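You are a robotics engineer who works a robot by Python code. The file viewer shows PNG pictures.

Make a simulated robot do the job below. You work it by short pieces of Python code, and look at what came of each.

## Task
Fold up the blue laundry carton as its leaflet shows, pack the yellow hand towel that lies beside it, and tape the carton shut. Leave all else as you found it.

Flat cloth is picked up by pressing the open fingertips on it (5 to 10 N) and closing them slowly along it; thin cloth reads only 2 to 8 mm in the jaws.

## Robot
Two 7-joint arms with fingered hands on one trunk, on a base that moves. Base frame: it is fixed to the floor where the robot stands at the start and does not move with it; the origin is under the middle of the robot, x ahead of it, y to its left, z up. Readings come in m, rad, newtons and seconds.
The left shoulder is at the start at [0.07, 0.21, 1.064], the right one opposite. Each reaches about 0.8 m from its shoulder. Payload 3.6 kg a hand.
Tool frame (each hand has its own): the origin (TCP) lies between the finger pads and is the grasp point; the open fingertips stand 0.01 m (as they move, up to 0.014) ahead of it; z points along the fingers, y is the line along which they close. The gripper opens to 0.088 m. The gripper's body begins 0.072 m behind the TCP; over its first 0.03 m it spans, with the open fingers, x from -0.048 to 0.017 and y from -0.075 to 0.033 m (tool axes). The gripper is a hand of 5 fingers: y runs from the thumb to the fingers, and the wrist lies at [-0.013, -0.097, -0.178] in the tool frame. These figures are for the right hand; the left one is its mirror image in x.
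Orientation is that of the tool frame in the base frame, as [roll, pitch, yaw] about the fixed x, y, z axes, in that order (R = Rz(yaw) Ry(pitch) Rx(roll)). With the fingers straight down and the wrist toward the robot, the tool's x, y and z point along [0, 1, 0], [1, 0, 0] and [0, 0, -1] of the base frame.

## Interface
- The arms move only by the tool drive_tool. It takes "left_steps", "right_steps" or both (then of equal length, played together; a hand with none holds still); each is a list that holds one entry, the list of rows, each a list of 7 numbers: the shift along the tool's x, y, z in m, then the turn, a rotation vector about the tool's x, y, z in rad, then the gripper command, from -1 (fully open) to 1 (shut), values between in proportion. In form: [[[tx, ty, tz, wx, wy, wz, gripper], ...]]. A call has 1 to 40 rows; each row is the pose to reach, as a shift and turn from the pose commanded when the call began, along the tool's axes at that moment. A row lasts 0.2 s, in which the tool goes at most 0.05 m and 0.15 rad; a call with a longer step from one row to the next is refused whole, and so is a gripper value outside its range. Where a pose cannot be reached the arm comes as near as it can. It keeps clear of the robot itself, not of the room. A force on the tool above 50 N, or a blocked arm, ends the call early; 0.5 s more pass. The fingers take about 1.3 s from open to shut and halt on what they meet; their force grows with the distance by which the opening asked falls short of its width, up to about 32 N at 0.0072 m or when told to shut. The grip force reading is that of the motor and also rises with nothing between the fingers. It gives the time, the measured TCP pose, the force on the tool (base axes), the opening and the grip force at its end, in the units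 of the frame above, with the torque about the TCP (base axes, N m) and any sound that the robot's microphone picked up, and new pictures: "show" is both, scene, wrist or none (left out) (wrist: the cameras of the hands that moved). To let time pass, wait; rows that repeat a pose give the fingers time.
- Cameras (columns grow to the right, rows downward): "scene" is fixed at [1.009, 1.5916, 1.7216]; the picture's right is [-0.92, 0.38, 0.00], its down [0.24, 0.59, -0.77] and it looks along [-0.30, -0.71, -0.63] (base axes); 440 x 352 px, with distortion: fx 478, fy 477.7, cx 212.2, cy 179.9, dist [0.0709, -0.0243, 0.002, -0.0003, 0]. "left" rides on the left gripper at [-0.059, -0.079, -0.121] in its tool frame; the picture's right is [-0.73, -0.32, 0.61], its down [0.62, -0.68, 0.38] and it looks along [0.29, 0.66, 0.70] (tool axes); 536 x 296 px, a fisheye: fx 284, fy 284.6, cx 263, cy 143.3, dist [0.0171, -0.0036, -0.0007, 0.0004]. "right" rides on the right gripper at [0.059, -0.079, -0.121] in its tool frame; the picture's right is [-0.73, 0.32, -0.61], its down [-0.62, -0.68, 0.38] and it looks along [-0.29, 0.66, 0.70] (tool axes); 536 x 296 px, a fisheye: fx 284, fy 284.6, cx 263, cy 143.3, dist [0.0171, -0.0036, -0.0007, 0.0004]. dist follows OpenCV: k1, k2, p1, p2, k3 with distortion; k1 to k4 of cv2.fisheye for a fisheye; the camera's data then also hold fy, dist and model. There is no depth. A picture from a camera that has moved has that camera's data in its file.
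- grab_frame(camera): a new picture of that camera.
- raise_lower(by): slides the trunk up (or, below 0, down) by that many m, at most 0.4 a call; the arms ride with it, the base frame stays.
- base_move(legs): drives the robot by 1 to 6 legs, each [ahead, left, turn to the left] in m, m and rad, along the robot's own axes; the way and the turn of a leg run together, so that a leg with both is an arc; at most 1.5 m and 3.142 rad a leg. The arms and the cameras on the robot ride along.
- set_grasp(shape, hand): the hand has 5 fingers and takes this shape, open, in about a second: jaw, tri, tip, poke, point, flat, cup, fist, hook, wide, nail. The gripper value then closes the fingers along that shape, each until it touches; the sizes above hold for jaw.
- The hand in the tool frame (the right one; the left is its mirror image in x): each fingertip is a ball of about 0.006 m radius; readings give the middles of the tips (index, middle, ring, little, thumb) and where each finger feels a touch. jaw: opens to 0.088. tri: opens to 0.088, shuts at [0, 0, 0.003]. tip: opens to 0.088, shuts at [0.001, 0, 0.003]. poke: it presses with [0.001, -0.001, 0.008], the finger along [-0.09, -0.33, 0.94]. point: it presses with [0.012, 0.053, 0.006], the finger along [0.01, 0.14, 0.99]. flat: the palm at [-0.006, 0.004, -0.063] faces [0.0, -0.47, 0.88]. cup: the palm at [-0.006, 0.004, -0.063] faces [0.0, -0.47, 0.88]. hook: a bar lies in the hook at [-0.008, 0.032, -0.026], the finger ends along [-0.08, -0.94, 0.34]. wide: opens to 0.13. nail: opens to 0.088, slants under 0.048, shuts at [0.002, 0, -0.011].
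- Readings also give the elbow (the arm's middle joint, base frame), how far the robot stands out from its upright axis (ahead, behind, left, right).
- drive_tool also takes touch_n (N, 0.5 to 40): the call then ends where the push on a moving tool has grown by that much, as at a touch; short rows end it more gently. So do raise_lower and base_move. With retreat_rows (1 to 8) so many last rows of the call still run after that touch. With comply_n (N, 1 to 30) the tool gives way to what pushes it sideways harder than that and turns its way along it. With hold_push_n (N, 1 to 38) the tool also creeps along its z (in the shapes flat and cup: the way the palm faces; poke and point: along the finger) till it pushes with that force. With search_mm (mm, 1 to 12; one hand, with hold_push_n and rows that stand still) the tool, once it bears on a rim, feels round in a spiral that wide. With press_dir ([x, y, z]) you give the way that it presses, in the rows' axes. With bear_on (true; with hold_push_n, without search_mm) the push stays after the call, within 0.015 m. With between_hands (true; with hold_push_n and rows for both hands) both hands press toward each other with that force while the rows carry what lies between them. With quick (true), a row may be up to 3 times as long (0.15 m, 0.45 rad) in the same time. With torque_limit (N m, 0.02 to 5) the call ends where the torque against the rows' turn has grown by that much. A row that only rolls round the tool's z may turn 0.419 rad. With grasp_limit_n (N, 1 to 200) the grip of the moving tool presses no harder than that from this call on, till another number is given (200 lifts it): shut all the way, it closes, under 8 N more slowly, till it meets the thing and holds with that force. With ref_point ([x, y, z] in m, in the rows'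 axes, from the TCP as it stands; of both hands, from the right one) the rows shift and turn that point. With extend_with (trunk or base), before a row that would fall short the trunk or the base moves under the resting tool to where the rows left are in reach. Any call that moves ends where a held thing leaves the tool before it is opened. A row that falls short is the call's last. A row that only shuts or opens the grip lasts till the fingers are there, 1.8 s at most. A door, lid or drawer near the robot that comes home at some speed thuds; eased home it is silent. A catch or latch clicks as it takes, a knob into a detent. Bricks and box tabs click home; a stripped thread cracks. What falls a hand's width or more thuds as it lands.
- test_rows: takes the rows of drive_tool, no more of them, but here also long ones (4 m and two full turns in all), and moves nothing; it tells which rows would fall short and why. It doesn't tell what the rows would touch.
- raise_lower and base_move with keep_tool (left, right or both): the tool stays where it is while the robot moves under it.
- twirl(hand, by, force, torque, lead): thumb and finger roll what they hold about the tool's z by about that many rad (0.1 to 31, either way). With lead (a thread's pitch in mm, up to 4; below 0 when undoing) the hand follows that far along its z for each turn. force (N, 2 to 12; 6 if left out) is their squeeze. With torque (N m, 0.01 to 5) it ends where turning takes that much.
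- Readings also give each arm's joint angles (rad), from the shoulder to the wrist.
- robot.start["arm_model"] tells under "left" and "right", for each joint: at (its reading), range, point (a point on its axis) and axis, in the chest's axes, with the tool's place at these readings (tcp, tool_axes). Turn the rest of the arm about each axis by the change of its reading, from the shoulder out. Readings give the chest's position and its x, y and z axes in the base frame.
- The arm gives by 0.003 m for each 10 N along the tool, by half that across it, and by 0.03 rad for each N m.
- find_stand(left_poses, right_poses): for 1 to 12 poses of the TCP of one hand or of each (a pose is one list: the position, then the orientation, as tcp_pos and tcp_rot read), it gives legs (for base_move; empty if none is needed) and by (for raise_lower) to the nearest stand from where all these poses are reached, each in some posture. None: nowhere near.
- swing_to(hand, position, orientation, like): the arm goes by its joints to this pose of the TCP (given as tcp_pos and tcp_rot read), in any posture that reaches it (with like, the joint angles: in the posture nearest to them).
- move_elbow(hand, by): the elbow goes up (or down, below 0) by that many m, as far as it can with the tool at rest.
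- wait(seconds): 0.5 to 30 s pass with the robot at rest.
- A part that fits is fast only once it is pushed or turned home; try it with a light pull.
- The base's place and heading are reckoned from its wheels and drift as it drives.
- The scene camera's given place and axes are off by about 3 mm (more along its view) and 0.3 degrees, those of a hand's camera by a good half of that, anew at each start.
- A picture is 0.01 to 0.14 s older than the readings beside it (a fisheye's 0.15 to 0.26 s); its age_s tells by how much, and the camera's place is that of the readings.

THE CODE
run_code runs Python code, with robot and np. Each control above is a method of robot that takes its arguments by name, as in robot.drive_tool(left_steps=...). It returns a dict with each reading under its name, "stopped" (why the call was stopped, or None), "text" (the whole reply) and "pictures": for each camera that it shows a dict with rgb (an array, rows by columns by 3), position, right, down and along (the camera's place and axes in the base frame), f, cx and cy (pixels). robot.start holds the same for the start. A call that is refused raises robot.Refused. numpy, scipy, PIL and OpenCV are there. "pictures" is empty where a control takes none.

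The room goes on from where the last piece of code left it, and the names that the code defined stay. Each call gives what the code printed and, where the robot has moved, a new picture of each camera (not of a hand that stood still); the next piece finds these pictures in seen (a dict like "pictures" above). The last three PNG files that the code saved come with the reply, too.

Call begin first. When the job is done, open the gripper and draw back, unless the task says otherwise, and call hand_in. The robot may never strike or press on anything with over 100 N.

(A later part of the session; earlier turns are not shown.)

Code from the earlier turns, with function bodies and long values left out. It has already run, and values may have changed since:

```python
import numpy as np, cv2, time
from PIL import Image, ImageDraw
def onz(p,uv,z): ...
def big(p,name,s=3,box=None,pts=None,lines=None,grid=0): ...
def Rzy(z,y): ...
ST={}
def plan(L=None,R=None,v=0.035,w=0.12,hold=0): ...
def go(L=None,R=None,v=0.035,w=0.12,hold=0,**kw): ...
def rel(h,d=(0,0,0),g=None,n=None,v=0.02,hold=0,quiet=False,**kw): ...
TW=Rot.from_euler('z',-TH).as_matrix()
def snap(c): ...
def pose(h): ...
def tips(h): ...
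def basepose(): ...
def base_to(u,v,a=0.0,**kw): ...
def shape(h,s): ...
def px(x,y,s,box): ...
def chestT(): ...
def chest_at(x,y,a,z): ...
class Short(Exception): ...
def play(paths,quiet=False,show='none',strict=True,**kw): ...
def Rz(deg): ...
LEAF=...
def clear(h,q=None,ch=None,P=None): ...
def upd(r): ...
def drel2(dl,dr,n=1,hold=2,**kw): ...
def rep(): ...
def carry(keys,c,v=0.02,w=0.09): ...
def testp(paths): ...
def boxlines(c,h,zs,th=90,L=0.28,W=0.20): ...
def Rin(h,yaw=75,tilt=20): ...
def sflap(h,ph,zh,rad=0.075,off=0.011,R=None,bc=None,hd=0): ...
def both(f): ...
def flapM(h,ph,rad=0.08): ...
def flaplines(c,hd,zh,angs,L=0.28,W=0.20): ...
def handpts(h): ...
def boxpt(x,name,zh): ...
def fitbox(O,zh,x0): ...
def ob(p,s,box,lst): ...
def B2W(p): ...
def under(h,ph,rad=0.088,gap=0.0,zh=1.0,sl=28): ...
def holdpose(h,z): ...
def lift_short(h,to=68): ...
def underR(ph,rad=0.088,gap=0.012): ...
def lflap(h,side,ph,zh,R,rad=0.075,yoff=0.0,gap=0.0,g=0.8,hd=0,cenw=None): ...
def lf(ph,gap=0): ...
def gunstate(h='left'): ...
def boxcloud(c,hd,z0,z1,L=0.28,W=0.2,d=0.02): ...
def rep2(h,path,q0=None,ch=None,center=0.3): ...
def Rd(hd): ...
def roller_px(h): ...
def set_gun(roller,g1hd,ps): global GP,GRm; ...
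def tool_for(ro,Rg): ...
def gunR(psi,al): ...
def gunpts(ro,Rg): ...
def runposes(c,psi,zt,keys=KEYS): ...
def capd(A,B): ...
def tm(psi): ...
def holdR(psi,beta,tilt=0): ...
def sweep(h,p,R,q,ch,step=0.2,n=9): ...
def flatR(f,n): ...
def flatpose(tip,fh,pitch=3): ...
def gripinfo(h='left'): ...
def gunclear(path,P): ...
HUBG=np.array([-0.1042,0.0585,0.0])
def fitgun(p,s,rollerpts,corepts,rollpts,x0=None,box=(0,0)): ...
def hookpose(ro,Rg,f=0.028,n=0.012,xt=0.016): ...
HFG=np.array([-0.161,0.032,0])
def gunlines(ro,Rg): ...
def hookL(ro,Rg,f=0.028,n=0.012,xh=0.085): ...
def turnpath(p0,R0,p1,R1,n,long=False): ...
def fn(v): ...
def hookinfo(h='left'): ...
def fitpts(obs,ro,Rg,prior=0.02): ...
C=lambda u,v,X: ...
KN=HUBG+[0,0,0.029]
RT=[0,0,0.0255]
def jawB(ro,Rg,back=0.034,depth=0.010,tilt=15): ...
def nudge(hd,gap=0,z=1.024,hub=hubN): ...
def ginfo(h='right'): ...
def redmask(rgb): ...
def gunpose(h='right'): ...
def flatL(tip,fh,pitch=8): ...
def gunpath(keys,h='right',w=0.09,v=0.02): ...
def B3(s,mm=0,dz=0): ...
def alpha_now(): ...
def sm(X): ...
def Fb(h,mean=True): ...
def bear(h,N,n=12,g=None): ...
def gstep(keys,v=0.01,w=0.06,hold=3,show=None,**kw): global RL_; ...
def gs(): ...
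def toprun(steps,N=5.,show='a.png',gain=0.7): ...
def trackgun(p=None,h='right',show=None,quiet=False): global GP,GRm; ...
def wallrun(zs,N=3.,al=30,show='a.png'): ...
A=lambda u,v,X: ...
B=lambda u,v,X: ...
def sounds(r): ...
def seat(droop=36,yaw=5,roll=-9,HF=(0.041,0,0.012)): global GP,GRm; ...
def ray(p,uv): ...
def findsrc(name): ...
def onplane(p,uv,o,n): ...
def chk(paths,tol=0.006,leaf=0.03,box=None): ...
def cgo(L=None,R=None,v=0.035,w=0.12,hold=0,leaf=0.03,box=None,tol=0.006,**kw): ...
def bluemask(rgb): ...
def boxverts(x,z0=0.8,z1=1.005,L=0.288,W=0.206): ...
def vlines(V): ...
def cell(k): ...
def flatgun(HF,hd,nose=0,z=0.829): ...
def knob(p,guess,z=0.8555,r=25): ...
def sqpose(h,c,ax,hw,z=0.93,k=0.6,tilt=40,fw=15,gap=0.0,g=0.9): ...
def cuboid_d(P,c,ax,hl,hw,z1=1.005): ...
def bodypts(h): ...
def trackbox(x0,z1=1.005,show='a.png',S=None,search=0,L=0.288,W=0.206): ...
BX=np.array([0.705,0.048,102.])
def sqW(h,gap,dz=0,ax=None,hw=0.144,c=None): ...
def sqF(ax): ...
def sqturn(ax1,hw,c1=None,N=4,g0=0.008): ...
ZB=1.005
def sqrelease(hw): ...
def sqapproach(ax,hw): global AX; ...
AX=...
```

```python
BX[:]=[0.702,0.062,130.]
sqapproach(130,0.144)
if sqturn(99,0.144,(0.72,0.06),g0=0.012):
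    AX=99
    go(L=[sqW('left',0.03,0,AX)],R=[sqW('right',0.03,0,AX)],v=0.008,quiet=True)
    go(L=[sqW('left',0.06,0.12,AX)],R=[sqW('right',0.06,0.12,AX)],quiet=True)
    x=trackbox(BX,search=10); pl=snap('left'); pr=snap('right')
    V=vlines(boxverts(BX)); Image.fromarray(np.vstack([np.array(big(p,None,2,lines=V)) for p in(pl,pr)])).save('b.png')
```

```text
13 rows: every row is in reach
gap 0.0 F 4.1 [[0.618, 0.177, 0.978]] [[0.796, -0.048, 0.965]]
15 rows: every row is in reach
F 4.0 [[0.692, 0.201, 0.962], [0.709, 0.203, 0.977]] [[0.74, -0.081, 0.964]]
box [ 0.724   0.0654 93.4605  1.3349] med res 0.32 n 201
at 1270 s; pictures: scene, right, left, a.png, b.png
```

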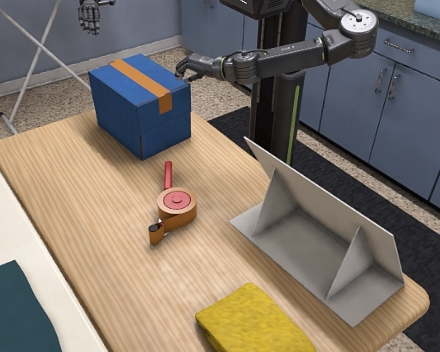

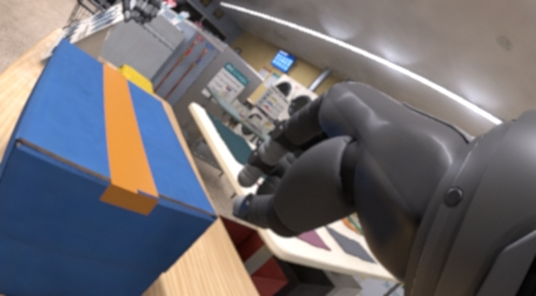

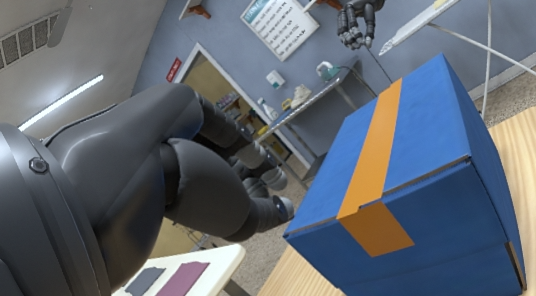

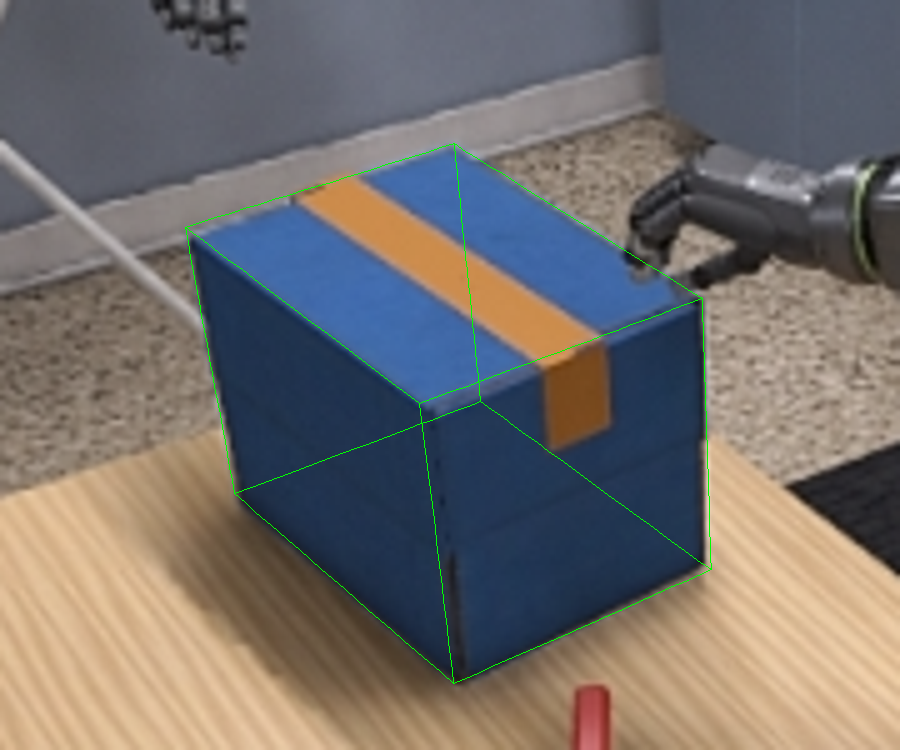

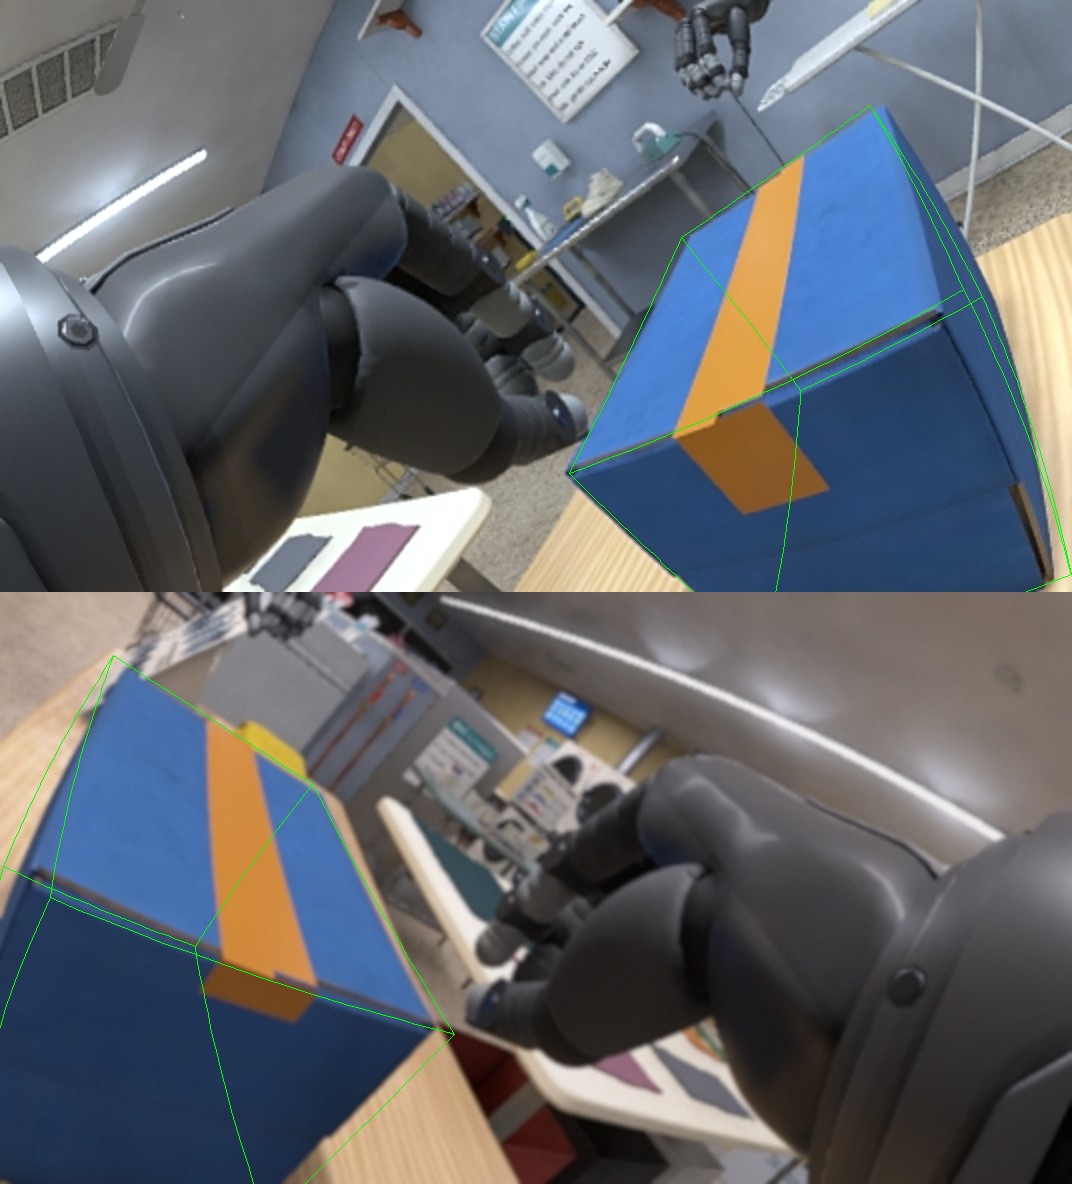

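```python
BX[:]=[0.722,0.062,96.]; BOXP=boxcloud(BX[:2],BX[2]-90,0.8,1.005)
b=basepose()
r=upd(robot.raise_lower(by=float(1.35-chestT()[0][2])))
RPK2=Rzy([0.62,-0.3,-0.72],[0.7,-0.3,0.6])
pl=plan(L=[(np.array([b[0]+0.56,b[1]+0.27,1.23]),RPK2,-1)],R=[(np.array([b[0]+0.56,b[1]-0.17,1.14]),Rzy([0.3,0.4,-0.86],[0.9,0,0.3]),-0.3)])
chk(pl); testp(pl); play(pl,quiet=True)
ch=chest_at(0.21,0.55,0,1.35); print(clear('left',None,ch),clear('right',None,ch))
base_to(0.21,0.55,0)
roN,RgN=flatgun([0.832,0.42],55,0,0.830)
pG,RG=jawB(roN,RgN,back=0.036,depth=0.008,tilt=15)
pl=plan(R=[(pG+[0,0,0.20],RG,-0.3),(pG+[0,0,0.10],RG,-0.3)]); chk(pl,box=0.03); testp(pl); play(pl)
pr=snap('right'); big(pr,'a.png',2,lines=gunlines(roN,RgN),grid=20)
```

```text
left err 0.000 0.000 marg 0.42 leaf 0.191 box 0.178 qend [ 0.95  1.44 -1.09  2.09  0.26 -0.21  1.22]
right err 0.000 0.000 marg 0.40 leaf 0.682 box 0.146 qend [ 0.9   1.1  -1.08  2.11  0.52 -0.78  1.33]
9 rows: every row is in reach
0.182 0.225
t=1277.8
  L p=[0.7805 0.8101 1.2299] y=[ 0.66 -0.3   0.69] z=[ 0.61 -0.32 -0.72] F=[-0.6 -0.3  0.6] w=0.0861 gf=0.0 q=[ 1.8  1.4 -2.   2.1 -0.2 -0.2  1.8]
  R p=[0.7707 0.3682 1.141 ] y=[ 0.95 -0.02  0.32] z=[ 0.31  0.39 -0.87] F=[-0.4  0.2  0.3] w=0.0568 gf=0.1 q=[ 1.5  1.1 -1.8  2.1  0.4 -0.7  1.7]
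base [ 0.2151  0.5465 -0.012 ]
right err 0.000 0.000 marg 0.16 leaf 0.102 box 0.110 qend [ 0.84  0.56 -1.32  1.48  0.28 -1.15  1.82]
9 rows: every row is in reach
t=1280.2
  R p=[0.8126 0.3911 0.9225] y=[ 0.82 -0.57  0.  ] z=[ 0.15  0.21 -0.97] F=[ 0.6  0.6 -0.1] w=0.0568 gf=0.1 q=[ 1.2  0.6 -1.8  1.5  0.5 -1.   2.1]
at 1280 s; pictures: scene, right, left, a.png
```

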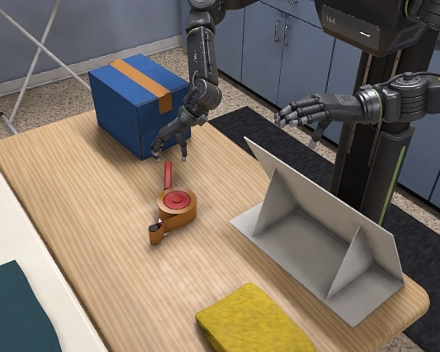

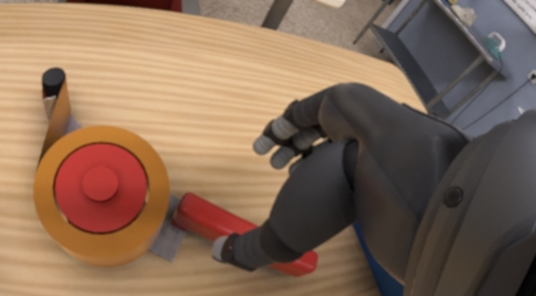

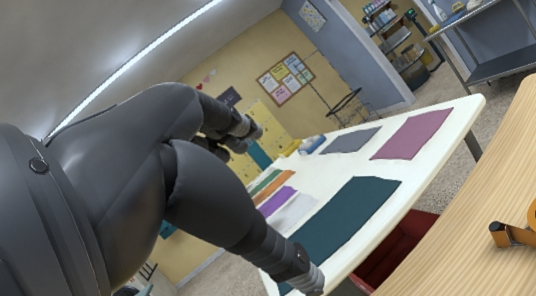

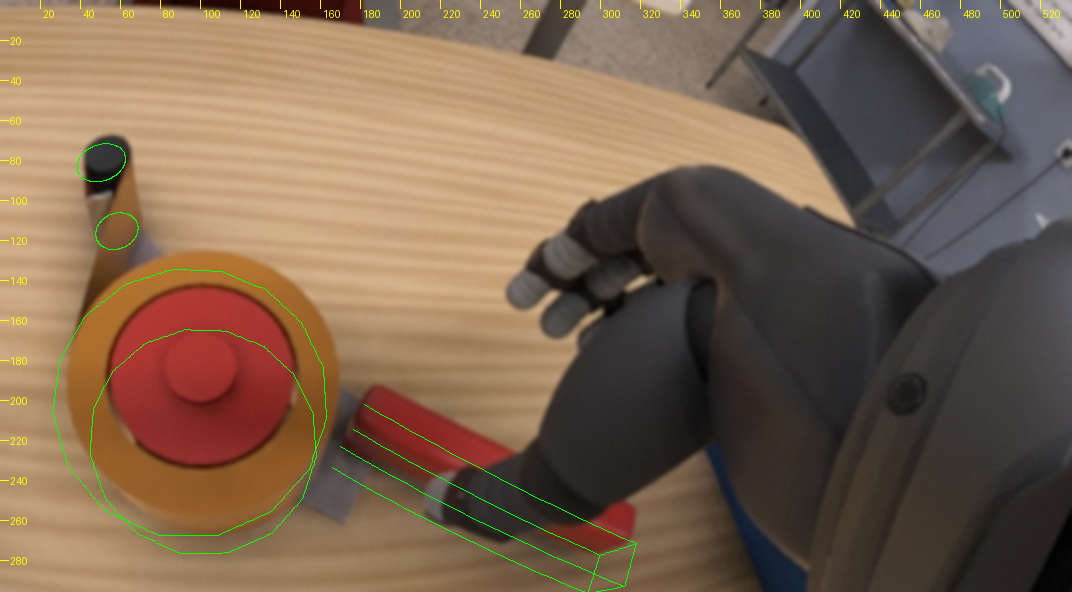

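```python
def fitflat(p,kn,rt,s=2,box=(0,0),z0=0.830):
    a=onz(p,px(*kn,s,box),z0+KN[2]); b=onz(p,px(*rt,s,box),z0+RT[2]); d=b-a
    hd=np.degrees(np.arctan2(d[1],d[0])-np.arctan2(-HUBG[1],-HUBG[0])); Rg=Rz(hd); ro=a-Rg@np.array(KN)
    print('len %.4f (%.4f) hd %.1f roller'%(np.linalg.norm(d[:2]),np.linalg.norm(HUBG),hd),ro,'HF',ro+Rg@HFG); return ro,Rg
roN,RgN=fitflat(pr,(200,368),(108,157))
for xy in[(378,386),(632,506)]: print(RgN.T@(onz(pr,px(*xy,2,(0,0)),0.8455)-roN))
pG,RG=jawB(roN,RgN,back=0.033,depth=0.008,tilt=15); print(pG,(pG+np.array(ST['right_fingertips'])@RG.T)[:,2])
go(R=[(pG+[0,0,0.05],RG,-0.3)],v=0.02,quiet=True); go(R=[(pG,RG,-0.3)],v=0.006,hold=1); print(tips('right'))
pr=snap('right'); big(pr,'a.png',2,lines=gunlines(roN,RgN))
```

```text
len 0.1170 (0.1195) hd 56.9 roller [0.9562 0.5322 0.83  ] HF [0.8414 0.4148 0.83  ]
[-0.1633  0.0228  0.0155]
[-0.2838  0.0209  0.0155]
[0.8234 0.3872 0.822 ] [0.8207 0.815  0.8156 0.8232 0.8193]
t=1284.6
  R p=[0.8206 0.3849 0.8205] y=[ 0.84 -0.54 -0.  ] z=[ 0.14  0.22 -0.97] F=[-1.7 -0.3  0.8] w=0.0568 gf=0.1 q=[ 1.   0.4 -1.9  1.1  0.3 -0.8  2.2]
[[0.8536 0.3713 0.8191]
 [0.8448 0.3587 0.8135]
 [0.8379 0.3479 0.8141]
 [0.8287 0.3362 0.8217]
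 [0.7919 0.4045 0.8178]]
at 1285 s; pictures: scene, right, a.png
```

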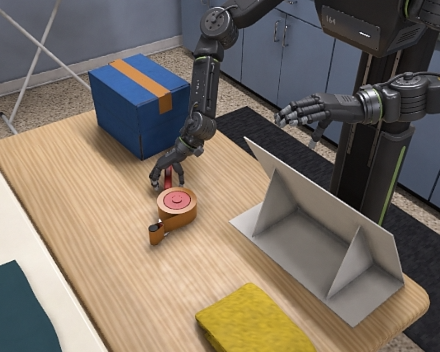

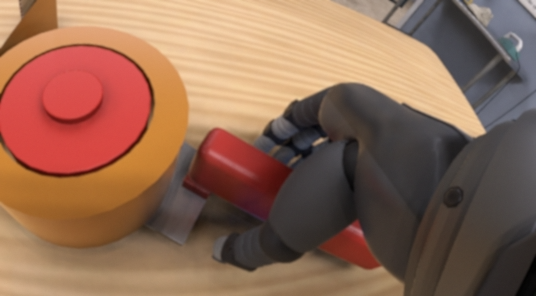

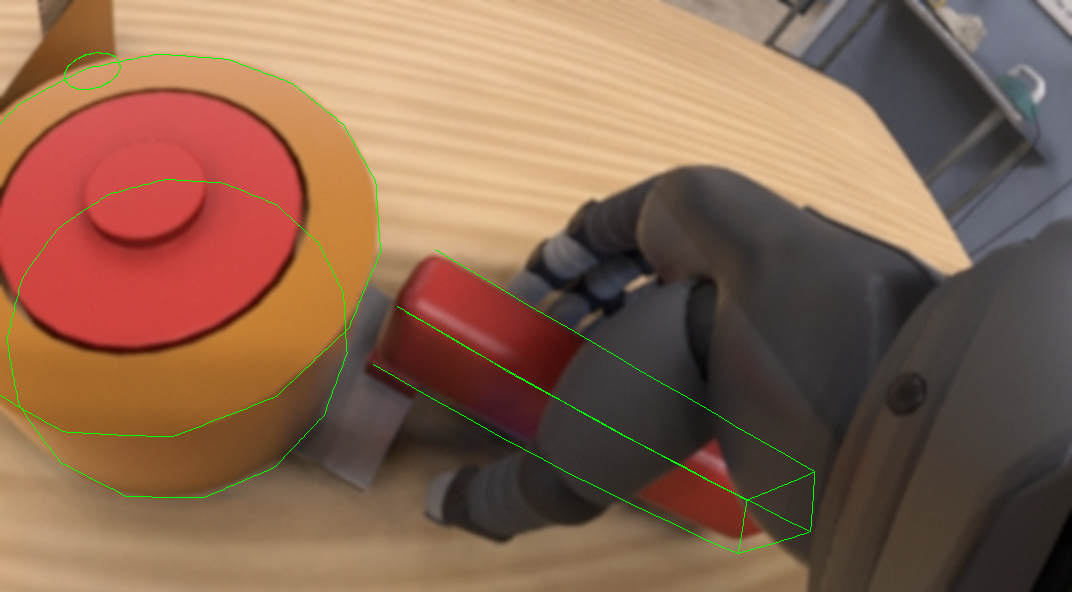

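```python
rel('right',g=1,hold=3,grasp_limit_n=200,quiet=True); ginfo()
p,R=pose('right'); GP=R.T@(roN-p); GRm=R.T@RgN
ims=[]
for k in range(3):
    rel('right',(0,0,0.015),v=0.004,hold=2,quiet=True); trackgun(); ims.append(snap('right')['rgb'])
ginfo(); Image.fromarray(np.vstack(ims)).save('a.png')
```

```text
w 0.0137 gf 31.8 F [-1.2  1.1  0. ] M [-0.05 -0.07  0.09] 
  touch [[0.0048, 0.01, 0.0033], [-0.0085, 0.0086, 0.0027], [-0.0228, 0.0085, 0.0004], None, [0.0008, -0.0134, 0.0023]] 
  tips [[0.0056, 0.0117, 0.0028], [-0.0086, 0.0122, 0.0029], [-0.0238, 0.011, 0.0005], [-0.0357, 0.0319, -0.01], [0.0017, -0.0158, 0.0024]]
  trk 0.0002/4 hand: droop 18.9 yaw 7.3 roll -0.8 HF [0.038 0.    0.005] | roller s 0.3986 m 0.3598 z -0.1736 alpha 173.3 skew 3.6 lean 85.7
  trk 0.0004/8 hand: droop 23.8 yaw 6.1 roll -0.4 HF [0.038 0.001 0.008] | roller s 0.4000 m 0.3587 z -0.1750 alpha 165.9 skew 6.5 lean 81.1
  trk 0.0003/25 hand: droop 28.2 yaw 4.1 roll -0.8 HF [0.038 0.    0.01 ] | roller s 0.4029 m 0.3548 z -0.1736 alpha 160.0 skew 9.8 lean 76.7
 w 0.0129 gf 32.0 F [ 0.8 -0.3 -3.2] M [-0.21 -0.    0.01] 
  touch [[0.007, 0.0104, 0.0039], [-0.0107, 0.0071, 0.0018], [-0.0221, 0.0075, -0.002], None, [0.0004, -0.0127, 0.0012]] 
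  tips [[0.0059, 0.0105, 0.0028], [-0.0108, 0.0123, 0.0026], [-0.0232, 0.0113, -0.0003], [-0.0368, 0.0312, -0.0096], [0.0001, -0.0161, 0.0021]]
at 1292 s; pictures: scene, right, a.png
```

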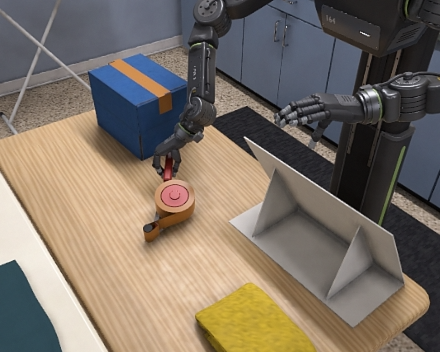

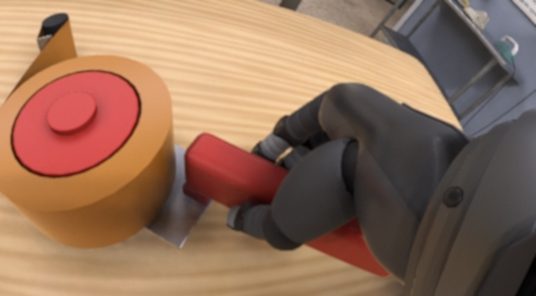

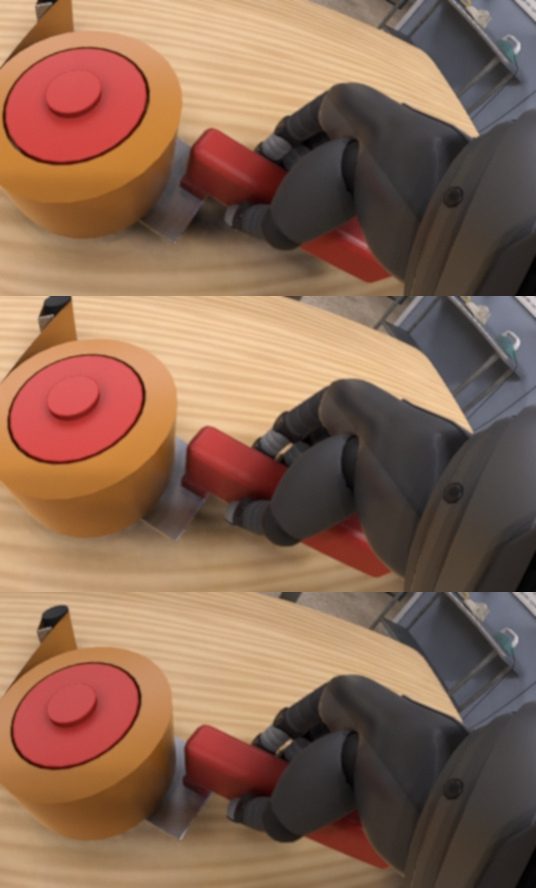

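```python
ims=[]
for k in range(4):
    rel('right',(0,0,0.015),v=0.004,hold=3,quiet=True); o,R=trackgun(); ims.append(snap('right')['rgb']); print('    low %.3f'%gunpts(o,R)[:,2].min(),(TW@np.array(ST['right_mean force'])).round(1),ST['right_width'])
    if gunpts(o,R)[:,2].min()>0.812: break
ginfo(); Image.fromarray(np.vstack(ims)).save('a.png')
```

```text
trk 0.0002/2 hand: droop 33.2 yaw 5.6 roll -2.8 HF [ 0.036 -0.002  0.011] | roller s 0.3973 m 0.3505 z -0.1722 alpha 152.5 skew 14.8 lean 71.5
    low 0.803 [-0.1  0.  -2.9] 0.0131
  trk 0.0002/1 hand: droop 37.6 yaw 3.1 roll -3.8 HF [ 0.035 -0.003  0.015] | roller s 0.4020 m 0.3439 z -0.1736 alpha 147.9 skew 18.5 lean 67.0
    low 0.802 [-0.1 -0.3 -3.4] 0.0132
  trk 0.0003/0 hand: droop 38.9 yaw 3.8 roll -3.2 HF [ 0.033 -0.003  0.017] | roller s 0.3986 m 0.3437 z -0.1656 alpha 145.5 skew 19.1 lean 65.6
    low 0.810 [ 0.1 -0.3 -4.3] 0.0132
  trk 0.0002/1 hand: droop 39.9 yaw 5.5 roll -1.5 HF [ 0.035 -0.001  0.017] | roller s 0.3926 m 0.3468 z -0.1526 alpha 143.2 skew 18.5 lean 64.8
    low 0.824 [-0.1 -0.2 -4.3] 0.0127
 w 0.0127 gf 31.9 F [-0.6 -0.6 -4.8] M [-0.31  0.11  0.  ] 
  touch [[0.0048, 0.0098, 0.0049], [-0.0098, 0.0088, 0.0019], [-0.0202, 0.0083, -0.0057], None, [0.0002, -0.0133, 0.0023]] 
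  tips [[0.0051, 0.0125, 0.0039], [-0.0098, 0.0116, 0.0018], [-0.0231, 0.0076, 0.0003], [-0.0368, 0.0312, -0.0096], [-0.0001, -0.0164, 0.002]]
at 1298 s; pictures: scene, right, a.png
```

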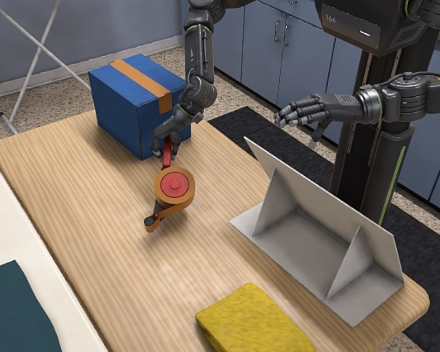

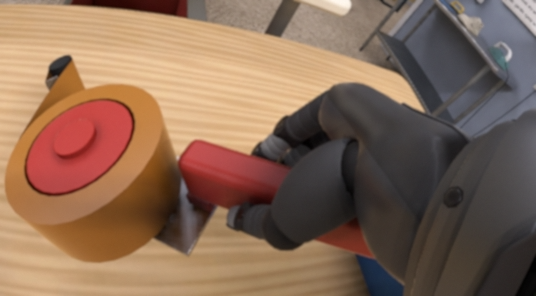

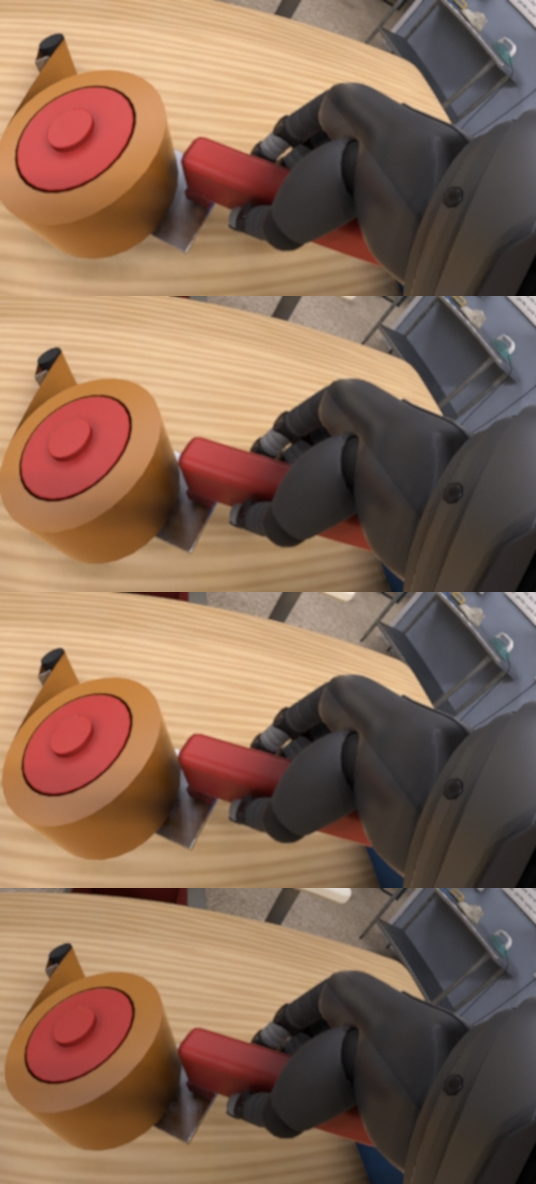

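```python
PSI=96.
ro,Rg=gunpose()
path=gunpath([(ro+[0,0,0.02],Rg),(np.array([0.86,0.42,0.90]),gunR(85,100))]); print(len(path),gunclear(path,BOXP),gunclear(path,LEAF),min(gunpts(p+R@GP,R@GRm)[:,2].min() for p,R,_ in path))
chk({'right':path},box=0.03)
if testp({'right':path}):
    for a in range(0,len(path),7):
        play({'right':path[a:a+7]},quiet=True); o,R=trackgun(show='a.png'); print('   low %.3f'%gunpts(o,R)[:,2].min(),ST['right_width'])
        if (GP+GRm@HFG)[0]>0.052 or gunpts(o,R)[:,2].min()<0.815: break
```

```text
27 0.068 0.112 0.8340100964209614
right err 0.000 0.000 marg 0.27 leaf 0.114 box 0.081 qend [ 0.92  0.88 -1.09  1.62  1.29 -0.45 -1.18]
27 rows: every row is in reach
  trk 0.0002/1 hand: droop 40.1 yaw 5.2 roll -1.7 HF [ 0.035 -0.001  0.018] | roller s 0.4129 m 0.2782 z -0.1265 alpha 143.6 skew 36.9 lean 53.1
   low 0.849 0.0127
  trk 0.0002/1 hand: droop 40.6 yaw 4.4 roll -2.2 HF [ 0.035 -0.001  0.015] | roller s 0.3905 m 0.2454 z -0.1217 alpha 131.2 skew 46.4 lean 31.7
   low 0.859 0.0124
  trk 0.0003/4 hand: droop 39.7 yaw 5.4 roll -1.0 HF [ 0.036 -0.001  0.018] | roller s 0.3719 m 0.2176 z -0.1114 alpha 116.1 skew 32.9 lean 13.3
   low 0.879 0.0125
  trk 0.0004/27 hand: droop 41.0 yaw 6.2 roll 2.2 HF [0.036 0.    0.015] | roller s 0.3517 m 0.1977 z -0.1040 alpha 100.2 skew 14.8 lean -0.5
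   low 0.898 0.0124
at 1306 s; pictures: scene, right, a.png
```

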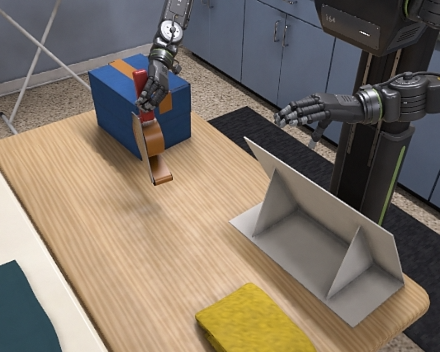

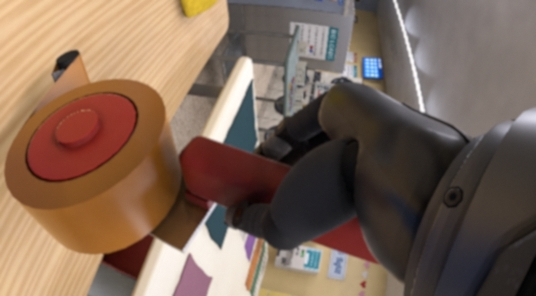

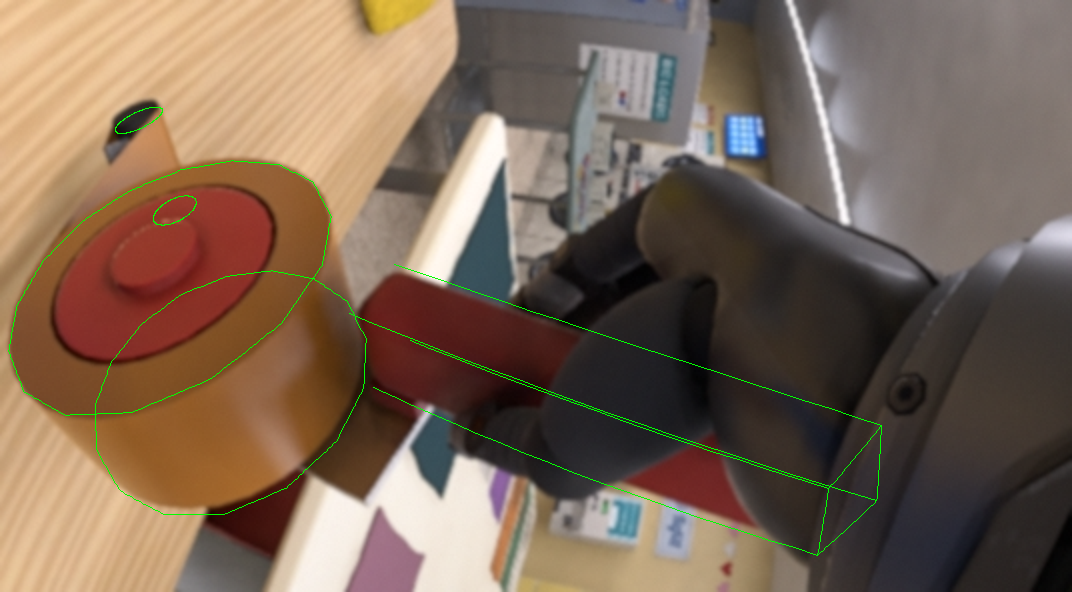

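```python
ro,Rg=gunpose()
r=upd(robot.raise_lower(by=float(1.376-chestT()[0][2]))); ro,Rg=gunpose()
play(chk({'right':gunpath([(np.array([0.86,0.42,1.07]),Rg)],v=0.025)}),quiet=True); trackgun()
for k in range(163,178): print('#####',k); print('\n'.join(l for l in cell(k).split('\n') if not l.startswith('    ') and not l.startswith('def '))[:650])
```

```text
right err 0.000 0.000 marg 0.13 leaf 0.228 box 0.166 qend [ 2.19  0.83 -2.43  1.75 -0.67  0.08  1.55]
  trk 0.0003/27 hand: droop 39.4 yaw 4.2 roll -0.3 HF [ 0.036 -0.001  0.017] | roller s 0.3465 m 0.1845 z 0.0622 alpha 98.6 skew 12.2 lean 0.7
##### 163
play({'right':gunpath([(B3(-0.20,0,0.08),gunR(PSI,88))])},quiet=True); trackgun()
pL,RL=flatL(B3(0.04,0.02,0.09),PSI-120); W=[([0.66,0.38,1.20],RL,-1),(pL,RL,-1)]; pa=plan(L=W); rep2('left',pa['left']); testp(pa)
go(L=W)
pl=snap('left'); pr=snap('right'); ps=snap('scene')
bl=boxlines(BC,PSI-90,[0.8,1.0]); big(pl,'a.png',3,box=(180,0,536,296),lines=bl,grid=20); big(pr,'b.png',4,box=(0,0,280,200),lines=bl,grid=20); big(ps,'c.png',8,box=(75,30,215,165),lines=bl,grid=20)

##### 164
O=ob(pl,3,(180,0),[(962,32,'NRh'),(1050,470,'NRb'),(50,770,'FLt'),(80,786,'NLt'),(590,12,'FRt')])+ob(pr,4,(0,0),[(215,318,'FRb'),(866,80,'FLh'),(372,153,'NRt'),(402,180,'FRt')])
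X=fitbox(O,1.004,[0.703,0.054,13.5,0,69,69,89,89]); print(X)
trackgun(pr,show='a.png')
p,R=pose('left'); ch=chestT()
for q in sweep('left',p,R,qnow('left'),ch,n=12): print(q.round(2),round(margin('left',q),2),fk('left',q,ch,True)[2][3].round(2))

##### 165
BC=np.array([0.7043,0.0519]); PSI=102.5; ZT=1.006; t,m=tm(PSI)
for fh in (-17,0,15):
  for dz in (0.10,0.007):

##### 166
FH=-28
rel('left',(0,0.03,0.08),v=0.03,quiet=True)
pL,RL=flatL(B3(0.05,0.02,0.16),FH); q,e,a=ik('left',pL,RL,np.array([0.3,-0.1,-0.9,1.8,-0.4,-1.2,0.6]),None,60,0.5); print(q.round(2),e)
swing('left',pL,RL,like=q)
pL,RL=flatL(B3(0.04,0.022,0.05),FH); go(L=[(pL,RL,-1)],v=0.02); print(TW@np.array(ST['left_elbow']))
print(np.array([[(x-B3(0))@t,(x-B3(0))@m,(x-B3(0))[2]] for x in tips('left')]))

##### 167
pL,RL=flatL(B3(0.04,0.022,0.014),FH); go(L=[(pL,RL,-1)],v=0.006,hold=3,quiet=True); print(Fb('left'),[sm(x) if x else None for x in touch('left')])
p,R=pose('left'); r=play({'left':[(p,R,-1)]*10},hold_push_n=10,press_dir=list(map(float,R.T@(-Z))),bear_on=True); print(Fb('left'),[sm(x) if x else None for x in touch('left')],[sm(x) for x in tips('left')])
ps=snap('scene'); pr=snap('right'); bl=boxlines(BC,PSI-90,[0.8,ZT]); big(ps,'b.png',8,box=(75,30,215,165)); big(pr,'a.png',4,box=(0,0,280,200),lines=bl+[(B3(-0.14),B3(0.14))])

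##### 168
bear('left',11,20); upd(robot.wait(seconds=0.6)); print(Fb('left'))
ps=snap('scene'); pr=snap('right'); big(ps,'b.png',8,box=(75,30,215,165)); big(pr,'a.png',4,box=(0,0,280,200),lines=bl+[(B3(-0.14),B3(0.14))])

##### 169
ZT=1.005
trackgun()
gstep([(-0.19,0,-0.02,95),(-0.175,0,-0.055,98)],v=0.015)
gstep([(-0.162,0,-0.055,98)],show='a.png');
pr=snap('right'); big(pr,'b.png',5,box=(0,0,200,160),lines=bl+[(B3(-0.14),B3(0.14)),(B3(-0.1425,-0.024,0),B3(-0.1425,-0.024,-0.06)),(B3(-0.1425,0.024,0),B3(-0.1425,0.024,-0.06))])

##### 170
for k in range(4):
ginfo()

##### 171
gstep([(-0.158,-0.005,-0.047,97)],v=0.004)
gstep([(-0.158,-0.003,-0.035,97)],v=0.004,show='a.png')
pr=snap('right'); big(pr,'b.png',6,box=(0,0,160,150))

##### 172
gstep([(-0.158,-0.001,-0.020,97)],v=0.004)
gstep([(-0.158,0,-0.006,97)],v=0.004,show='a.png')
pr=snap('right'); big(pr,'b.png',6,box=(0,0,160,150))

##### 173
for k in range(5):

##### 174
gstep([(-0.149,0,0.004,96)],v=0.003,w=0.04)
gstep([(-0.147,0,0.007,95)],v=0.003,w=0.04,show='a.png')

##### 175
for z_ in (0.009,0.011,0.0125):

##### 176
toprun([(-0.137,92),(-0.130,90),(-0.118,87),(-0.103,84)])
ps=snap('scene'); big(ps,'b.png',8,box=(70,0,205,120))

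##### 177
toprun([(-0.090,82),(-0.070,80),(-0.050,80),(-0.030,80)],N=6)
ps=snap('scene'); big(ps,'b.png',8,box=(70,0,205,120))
at 1309 s; pictures: scene, right, left
```

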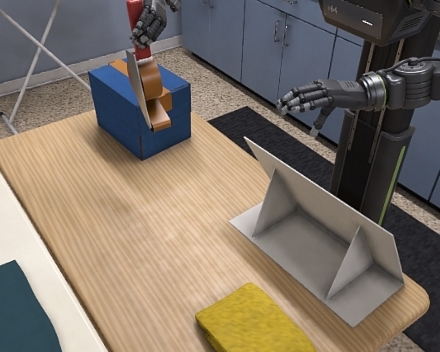

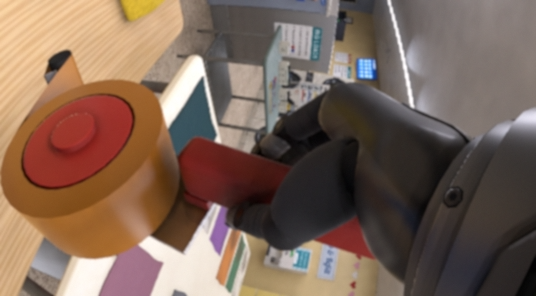

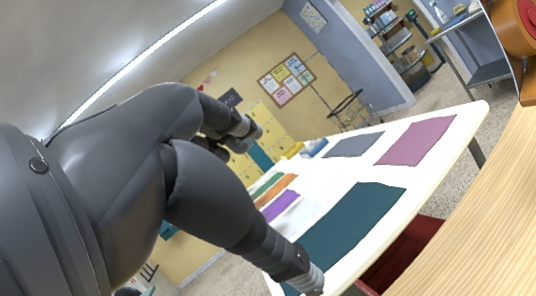

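```python
base_to(0.16,0.04,0)
BC=BX[:2].copy(); PSI=96.; ZT=1.005
trackgun()
path=gunpath([(B3(-0.20,0,0.06),gunR(PSI,98))],v=0.025); chk({'right':path}); testp({'right':path}); play({'right':path},quiet=True); trackgun()
shape('left','wide')
pl=plan(L=[(B3(0.20,0,0.13),Rd(-20),-1)]); chk(pl); 
if testp(pl): play(pl)
pl=snap('left'); pr=snap('right'); V=vlines(boxverts(BX))
big(pl,'a.png',3,box=(200,0,536,296),lines=V,grid=20); big(pr,'b.png',4,box=(0,0,280,200),lines=V,grid=20)
```

```text
t=1312.5
  L p=[0.7206 0.3091 1.2575] y=[ 0.66 -0.29  0.69] z=[ 0.62 -0.32 -0.72] F=[ 0.1  0.1 -0.1] w=0.0861 gf=0.1 q=[ 1.8  1.5 -2.   2.2 -0.2 -0.2  1.7]
  R p=[ 0.8014 -0.1415  1.2611] y=[0.11 0.99 0.07] z=[ 0.76 -0.03 -0.64] F=[-0.2 -0.4 -3.8] w=0.0133 gf=32.5 q=[ 2.3  0.8 -2.5  1.8 -0.4  0.   1.3]
  right_touch: [[0.0055, 0.0085, 0.003], [-0.0082, 0.0094, 0.0029], [-0.0221, 0.0091, -0.0071], -, [-0.0001, -0.0136, 0.0011]]
base [0.1592 0.0377 0.001 ]
  trk 0.0003/2 hand: droop 38.7 yaw 4.7 roll -3.6 HF [ 0.034 -0.002  0.017] | roller s -0.1517 m 0.0547 z 0.0650 alpha 99.1 skew 8.5 lean 1.0
right err 0.000 0.000 marg 0.34 leaf 0.718 box 0.264 qend [ 1.4   1.25 -1.35  1.89 -1.29  0.57  1.7 ]
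3 rows: every row is in reach
  trk 0.0003/27 hand: droop 39.3 yaw 2.4 roll -2.4 HF [ 0.038 -0.002  0.015] | roller s -0.2051 m -0.0011 z 0.0557 alpha 96.0 skew 1.1 lean -0.2
left err 0.000 0.000 marg 0.35 leaf 0.290 box 0.146 qend [ 1.26  1.12 -1.39  2.03  1.01 -1.    0.68]
7 rows: every row is in reach
t=1316.8
  L p=[0.7019 0.2628 1.1353] y=[ 0.94 -0.34 -0.01] z=[-0.  0. -1.] F=[-0.7 -0.4 -0.7] w=0.1298 gf=0.1 q=[ 2.   1.  -2.3  2.   1.1 -0.7  0.9]
  right_touch: [[0.0049, 0.0086, 0.0035], [-0.0072, 0.0078, 0.0018], [-0.0202, 0.0055, -0.0063], -, [0.0018, -0.0137, 0.0019]]
at 1317 s; pictures: scene, right, left, a.png, b.png
```

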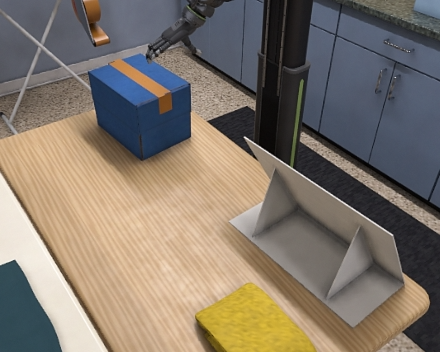

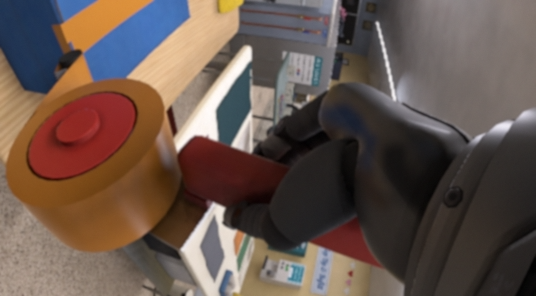

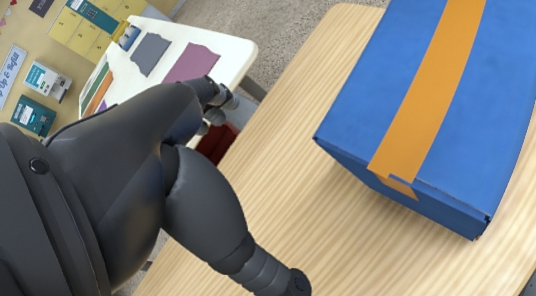

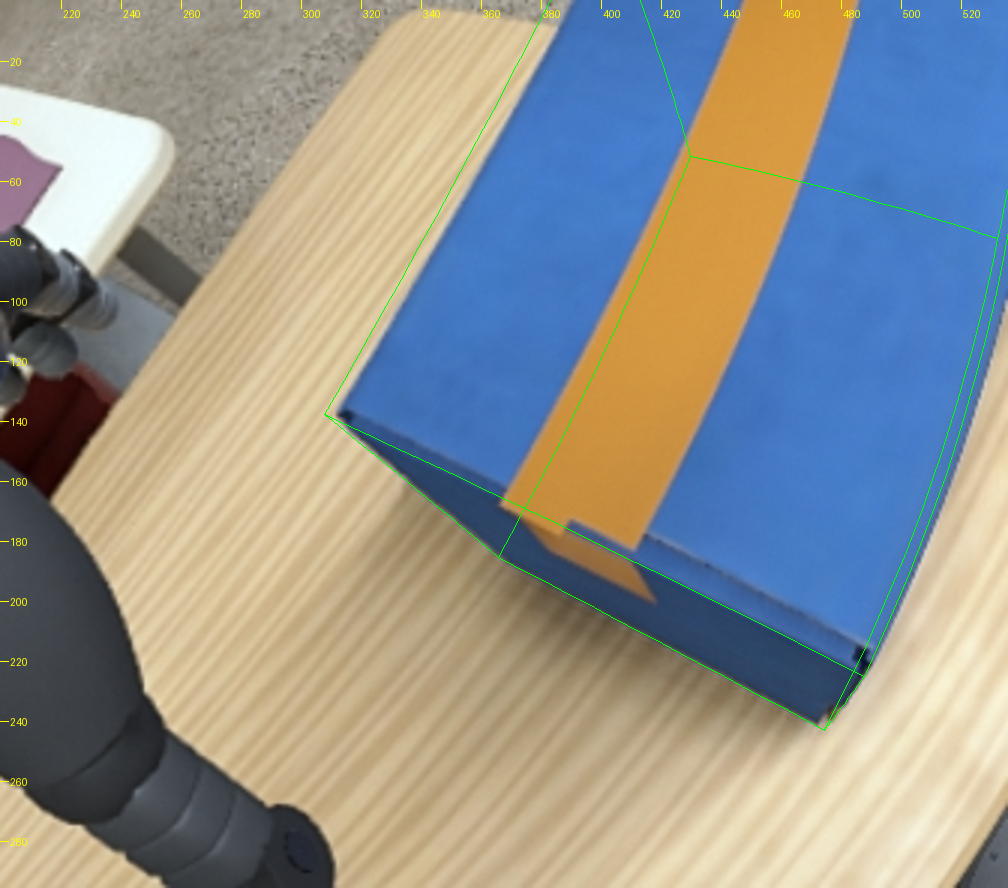

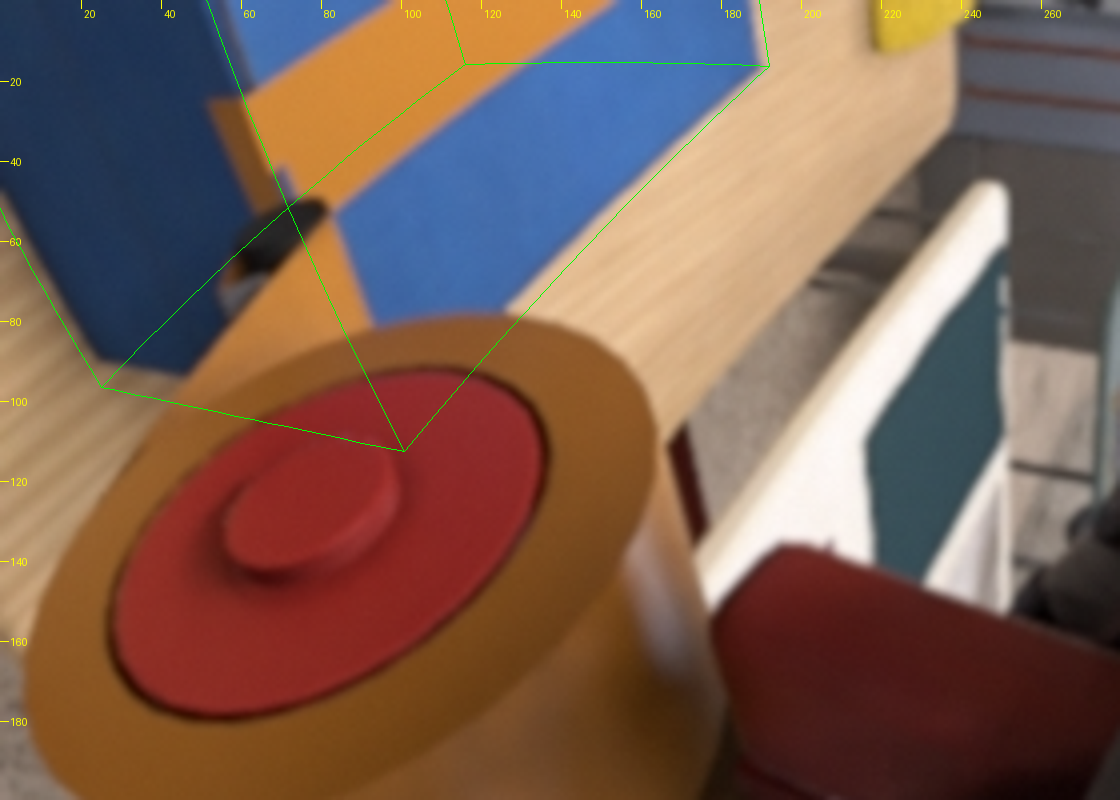

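```python
A_=[sm(onz(pl,px(x,y,3,(200,0)),1.005)) for x,y in[(500,502),(745,0),(637,548),(860,0),(343,408),(870,648)]]
B_=[sm(onz(pr,px(x,y,4,(0,0)),1.005)) for x,y in[(245,92),(390,0),(330,210),(615,0),(758,68)]]
print(A_,B_,sep='\n')
```

```text
[[0.1455, 0.0225, 0.0], [-0.0807, 0.0149, 0.0], [0.1401, -0.0254, 0.0], [-0.0906, -0.0322, 0.0], [0.1388, 0.0972, 0.0], [0.1366, -0.101, 0.0]]
[[-0.1427, -0.0327, 0.0], [-0.0803, -0.0303, 0.0], [-0.1304, 0.0152, 0.0], [0.0322, 0.0203, 0.0], [0.1324, 0.0986, 0.0]]
at 1317 s; pictures: none, as the robot has not moved
```

```python
BC=B3(-0.003,-0.006)[:2]; PSI=94.3; BX[:]=[*BC,PSI]; BOXP=boxcloud(BC,PSI-90,0.8,1.005)
RH=Rd(-10)
pl=plan(L=[(B3(0.07,0,0.07),RH,-1),(B3(0.07,0,0.01),RH,-1)],v=0.025); 
if testp(pl): play(pl,quiet=True)
rel('left',(0,0,-0.025),v=0.004,touch_n=3,quiet=True)
bear('left',13,12)
gstep([(-0.195,0,-0.02,96),(-0.175,0,-0.058,98)],v=0.015)
gstep([(-0.163,0,-0.058,98)],show='a.png')
def guide(): return [(B3(-0.14),B3(0.14))]+[(B3(-0.1435,mm,0),B3(-0.1435,mm,-0.06)) for mm in(-0.024,0.024)]
pr=snap('right'); big(pr,'b.png',5,box=(0,0,200,160),lines=vlines(boxverts(BX))+guide())
```

```text
9 rows: every row is in reach
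None [ 0.9 -0.7 11.6] [ 1.  -0.5 12.9] [0.0678, -0.0008, -0.0079] [None, [0.0571, 0.0751, -0.001], None, None, [0.0851, -0.0702, 0.0]]
t=1328 F(t,m,z) [ 0.3 -0.1 -0.2] M -0.05 w 0.0131 L [ 1.1  0.4 12.9] []
  trk 0.0003/0 hand: droop 40.1 yaw 6.7 roll -2.9 HF [ 0.037 -0.     0.015] | roller s -0.1612 m 0.0055 z -0.0549 alpha 102.2 skew -0.5 lean -1.2
t=1330 F(t,m,z) [-0.3 -0.3 -0.3] M -0.06 w 0.0131 L [ 0.1  0.3 12.7] []
  trk 0.0003/21 hand: droop 41.0 yaw 4.9 roll -2.4 HF [ 0.036 -0.     0.014] | roller s -0.1667 m -0.0006 z -0.0588 alpha 96.2 skew 0.6 lean -0.5
at 1330 s; pictures: scene, right, left, a.png, b.png
```

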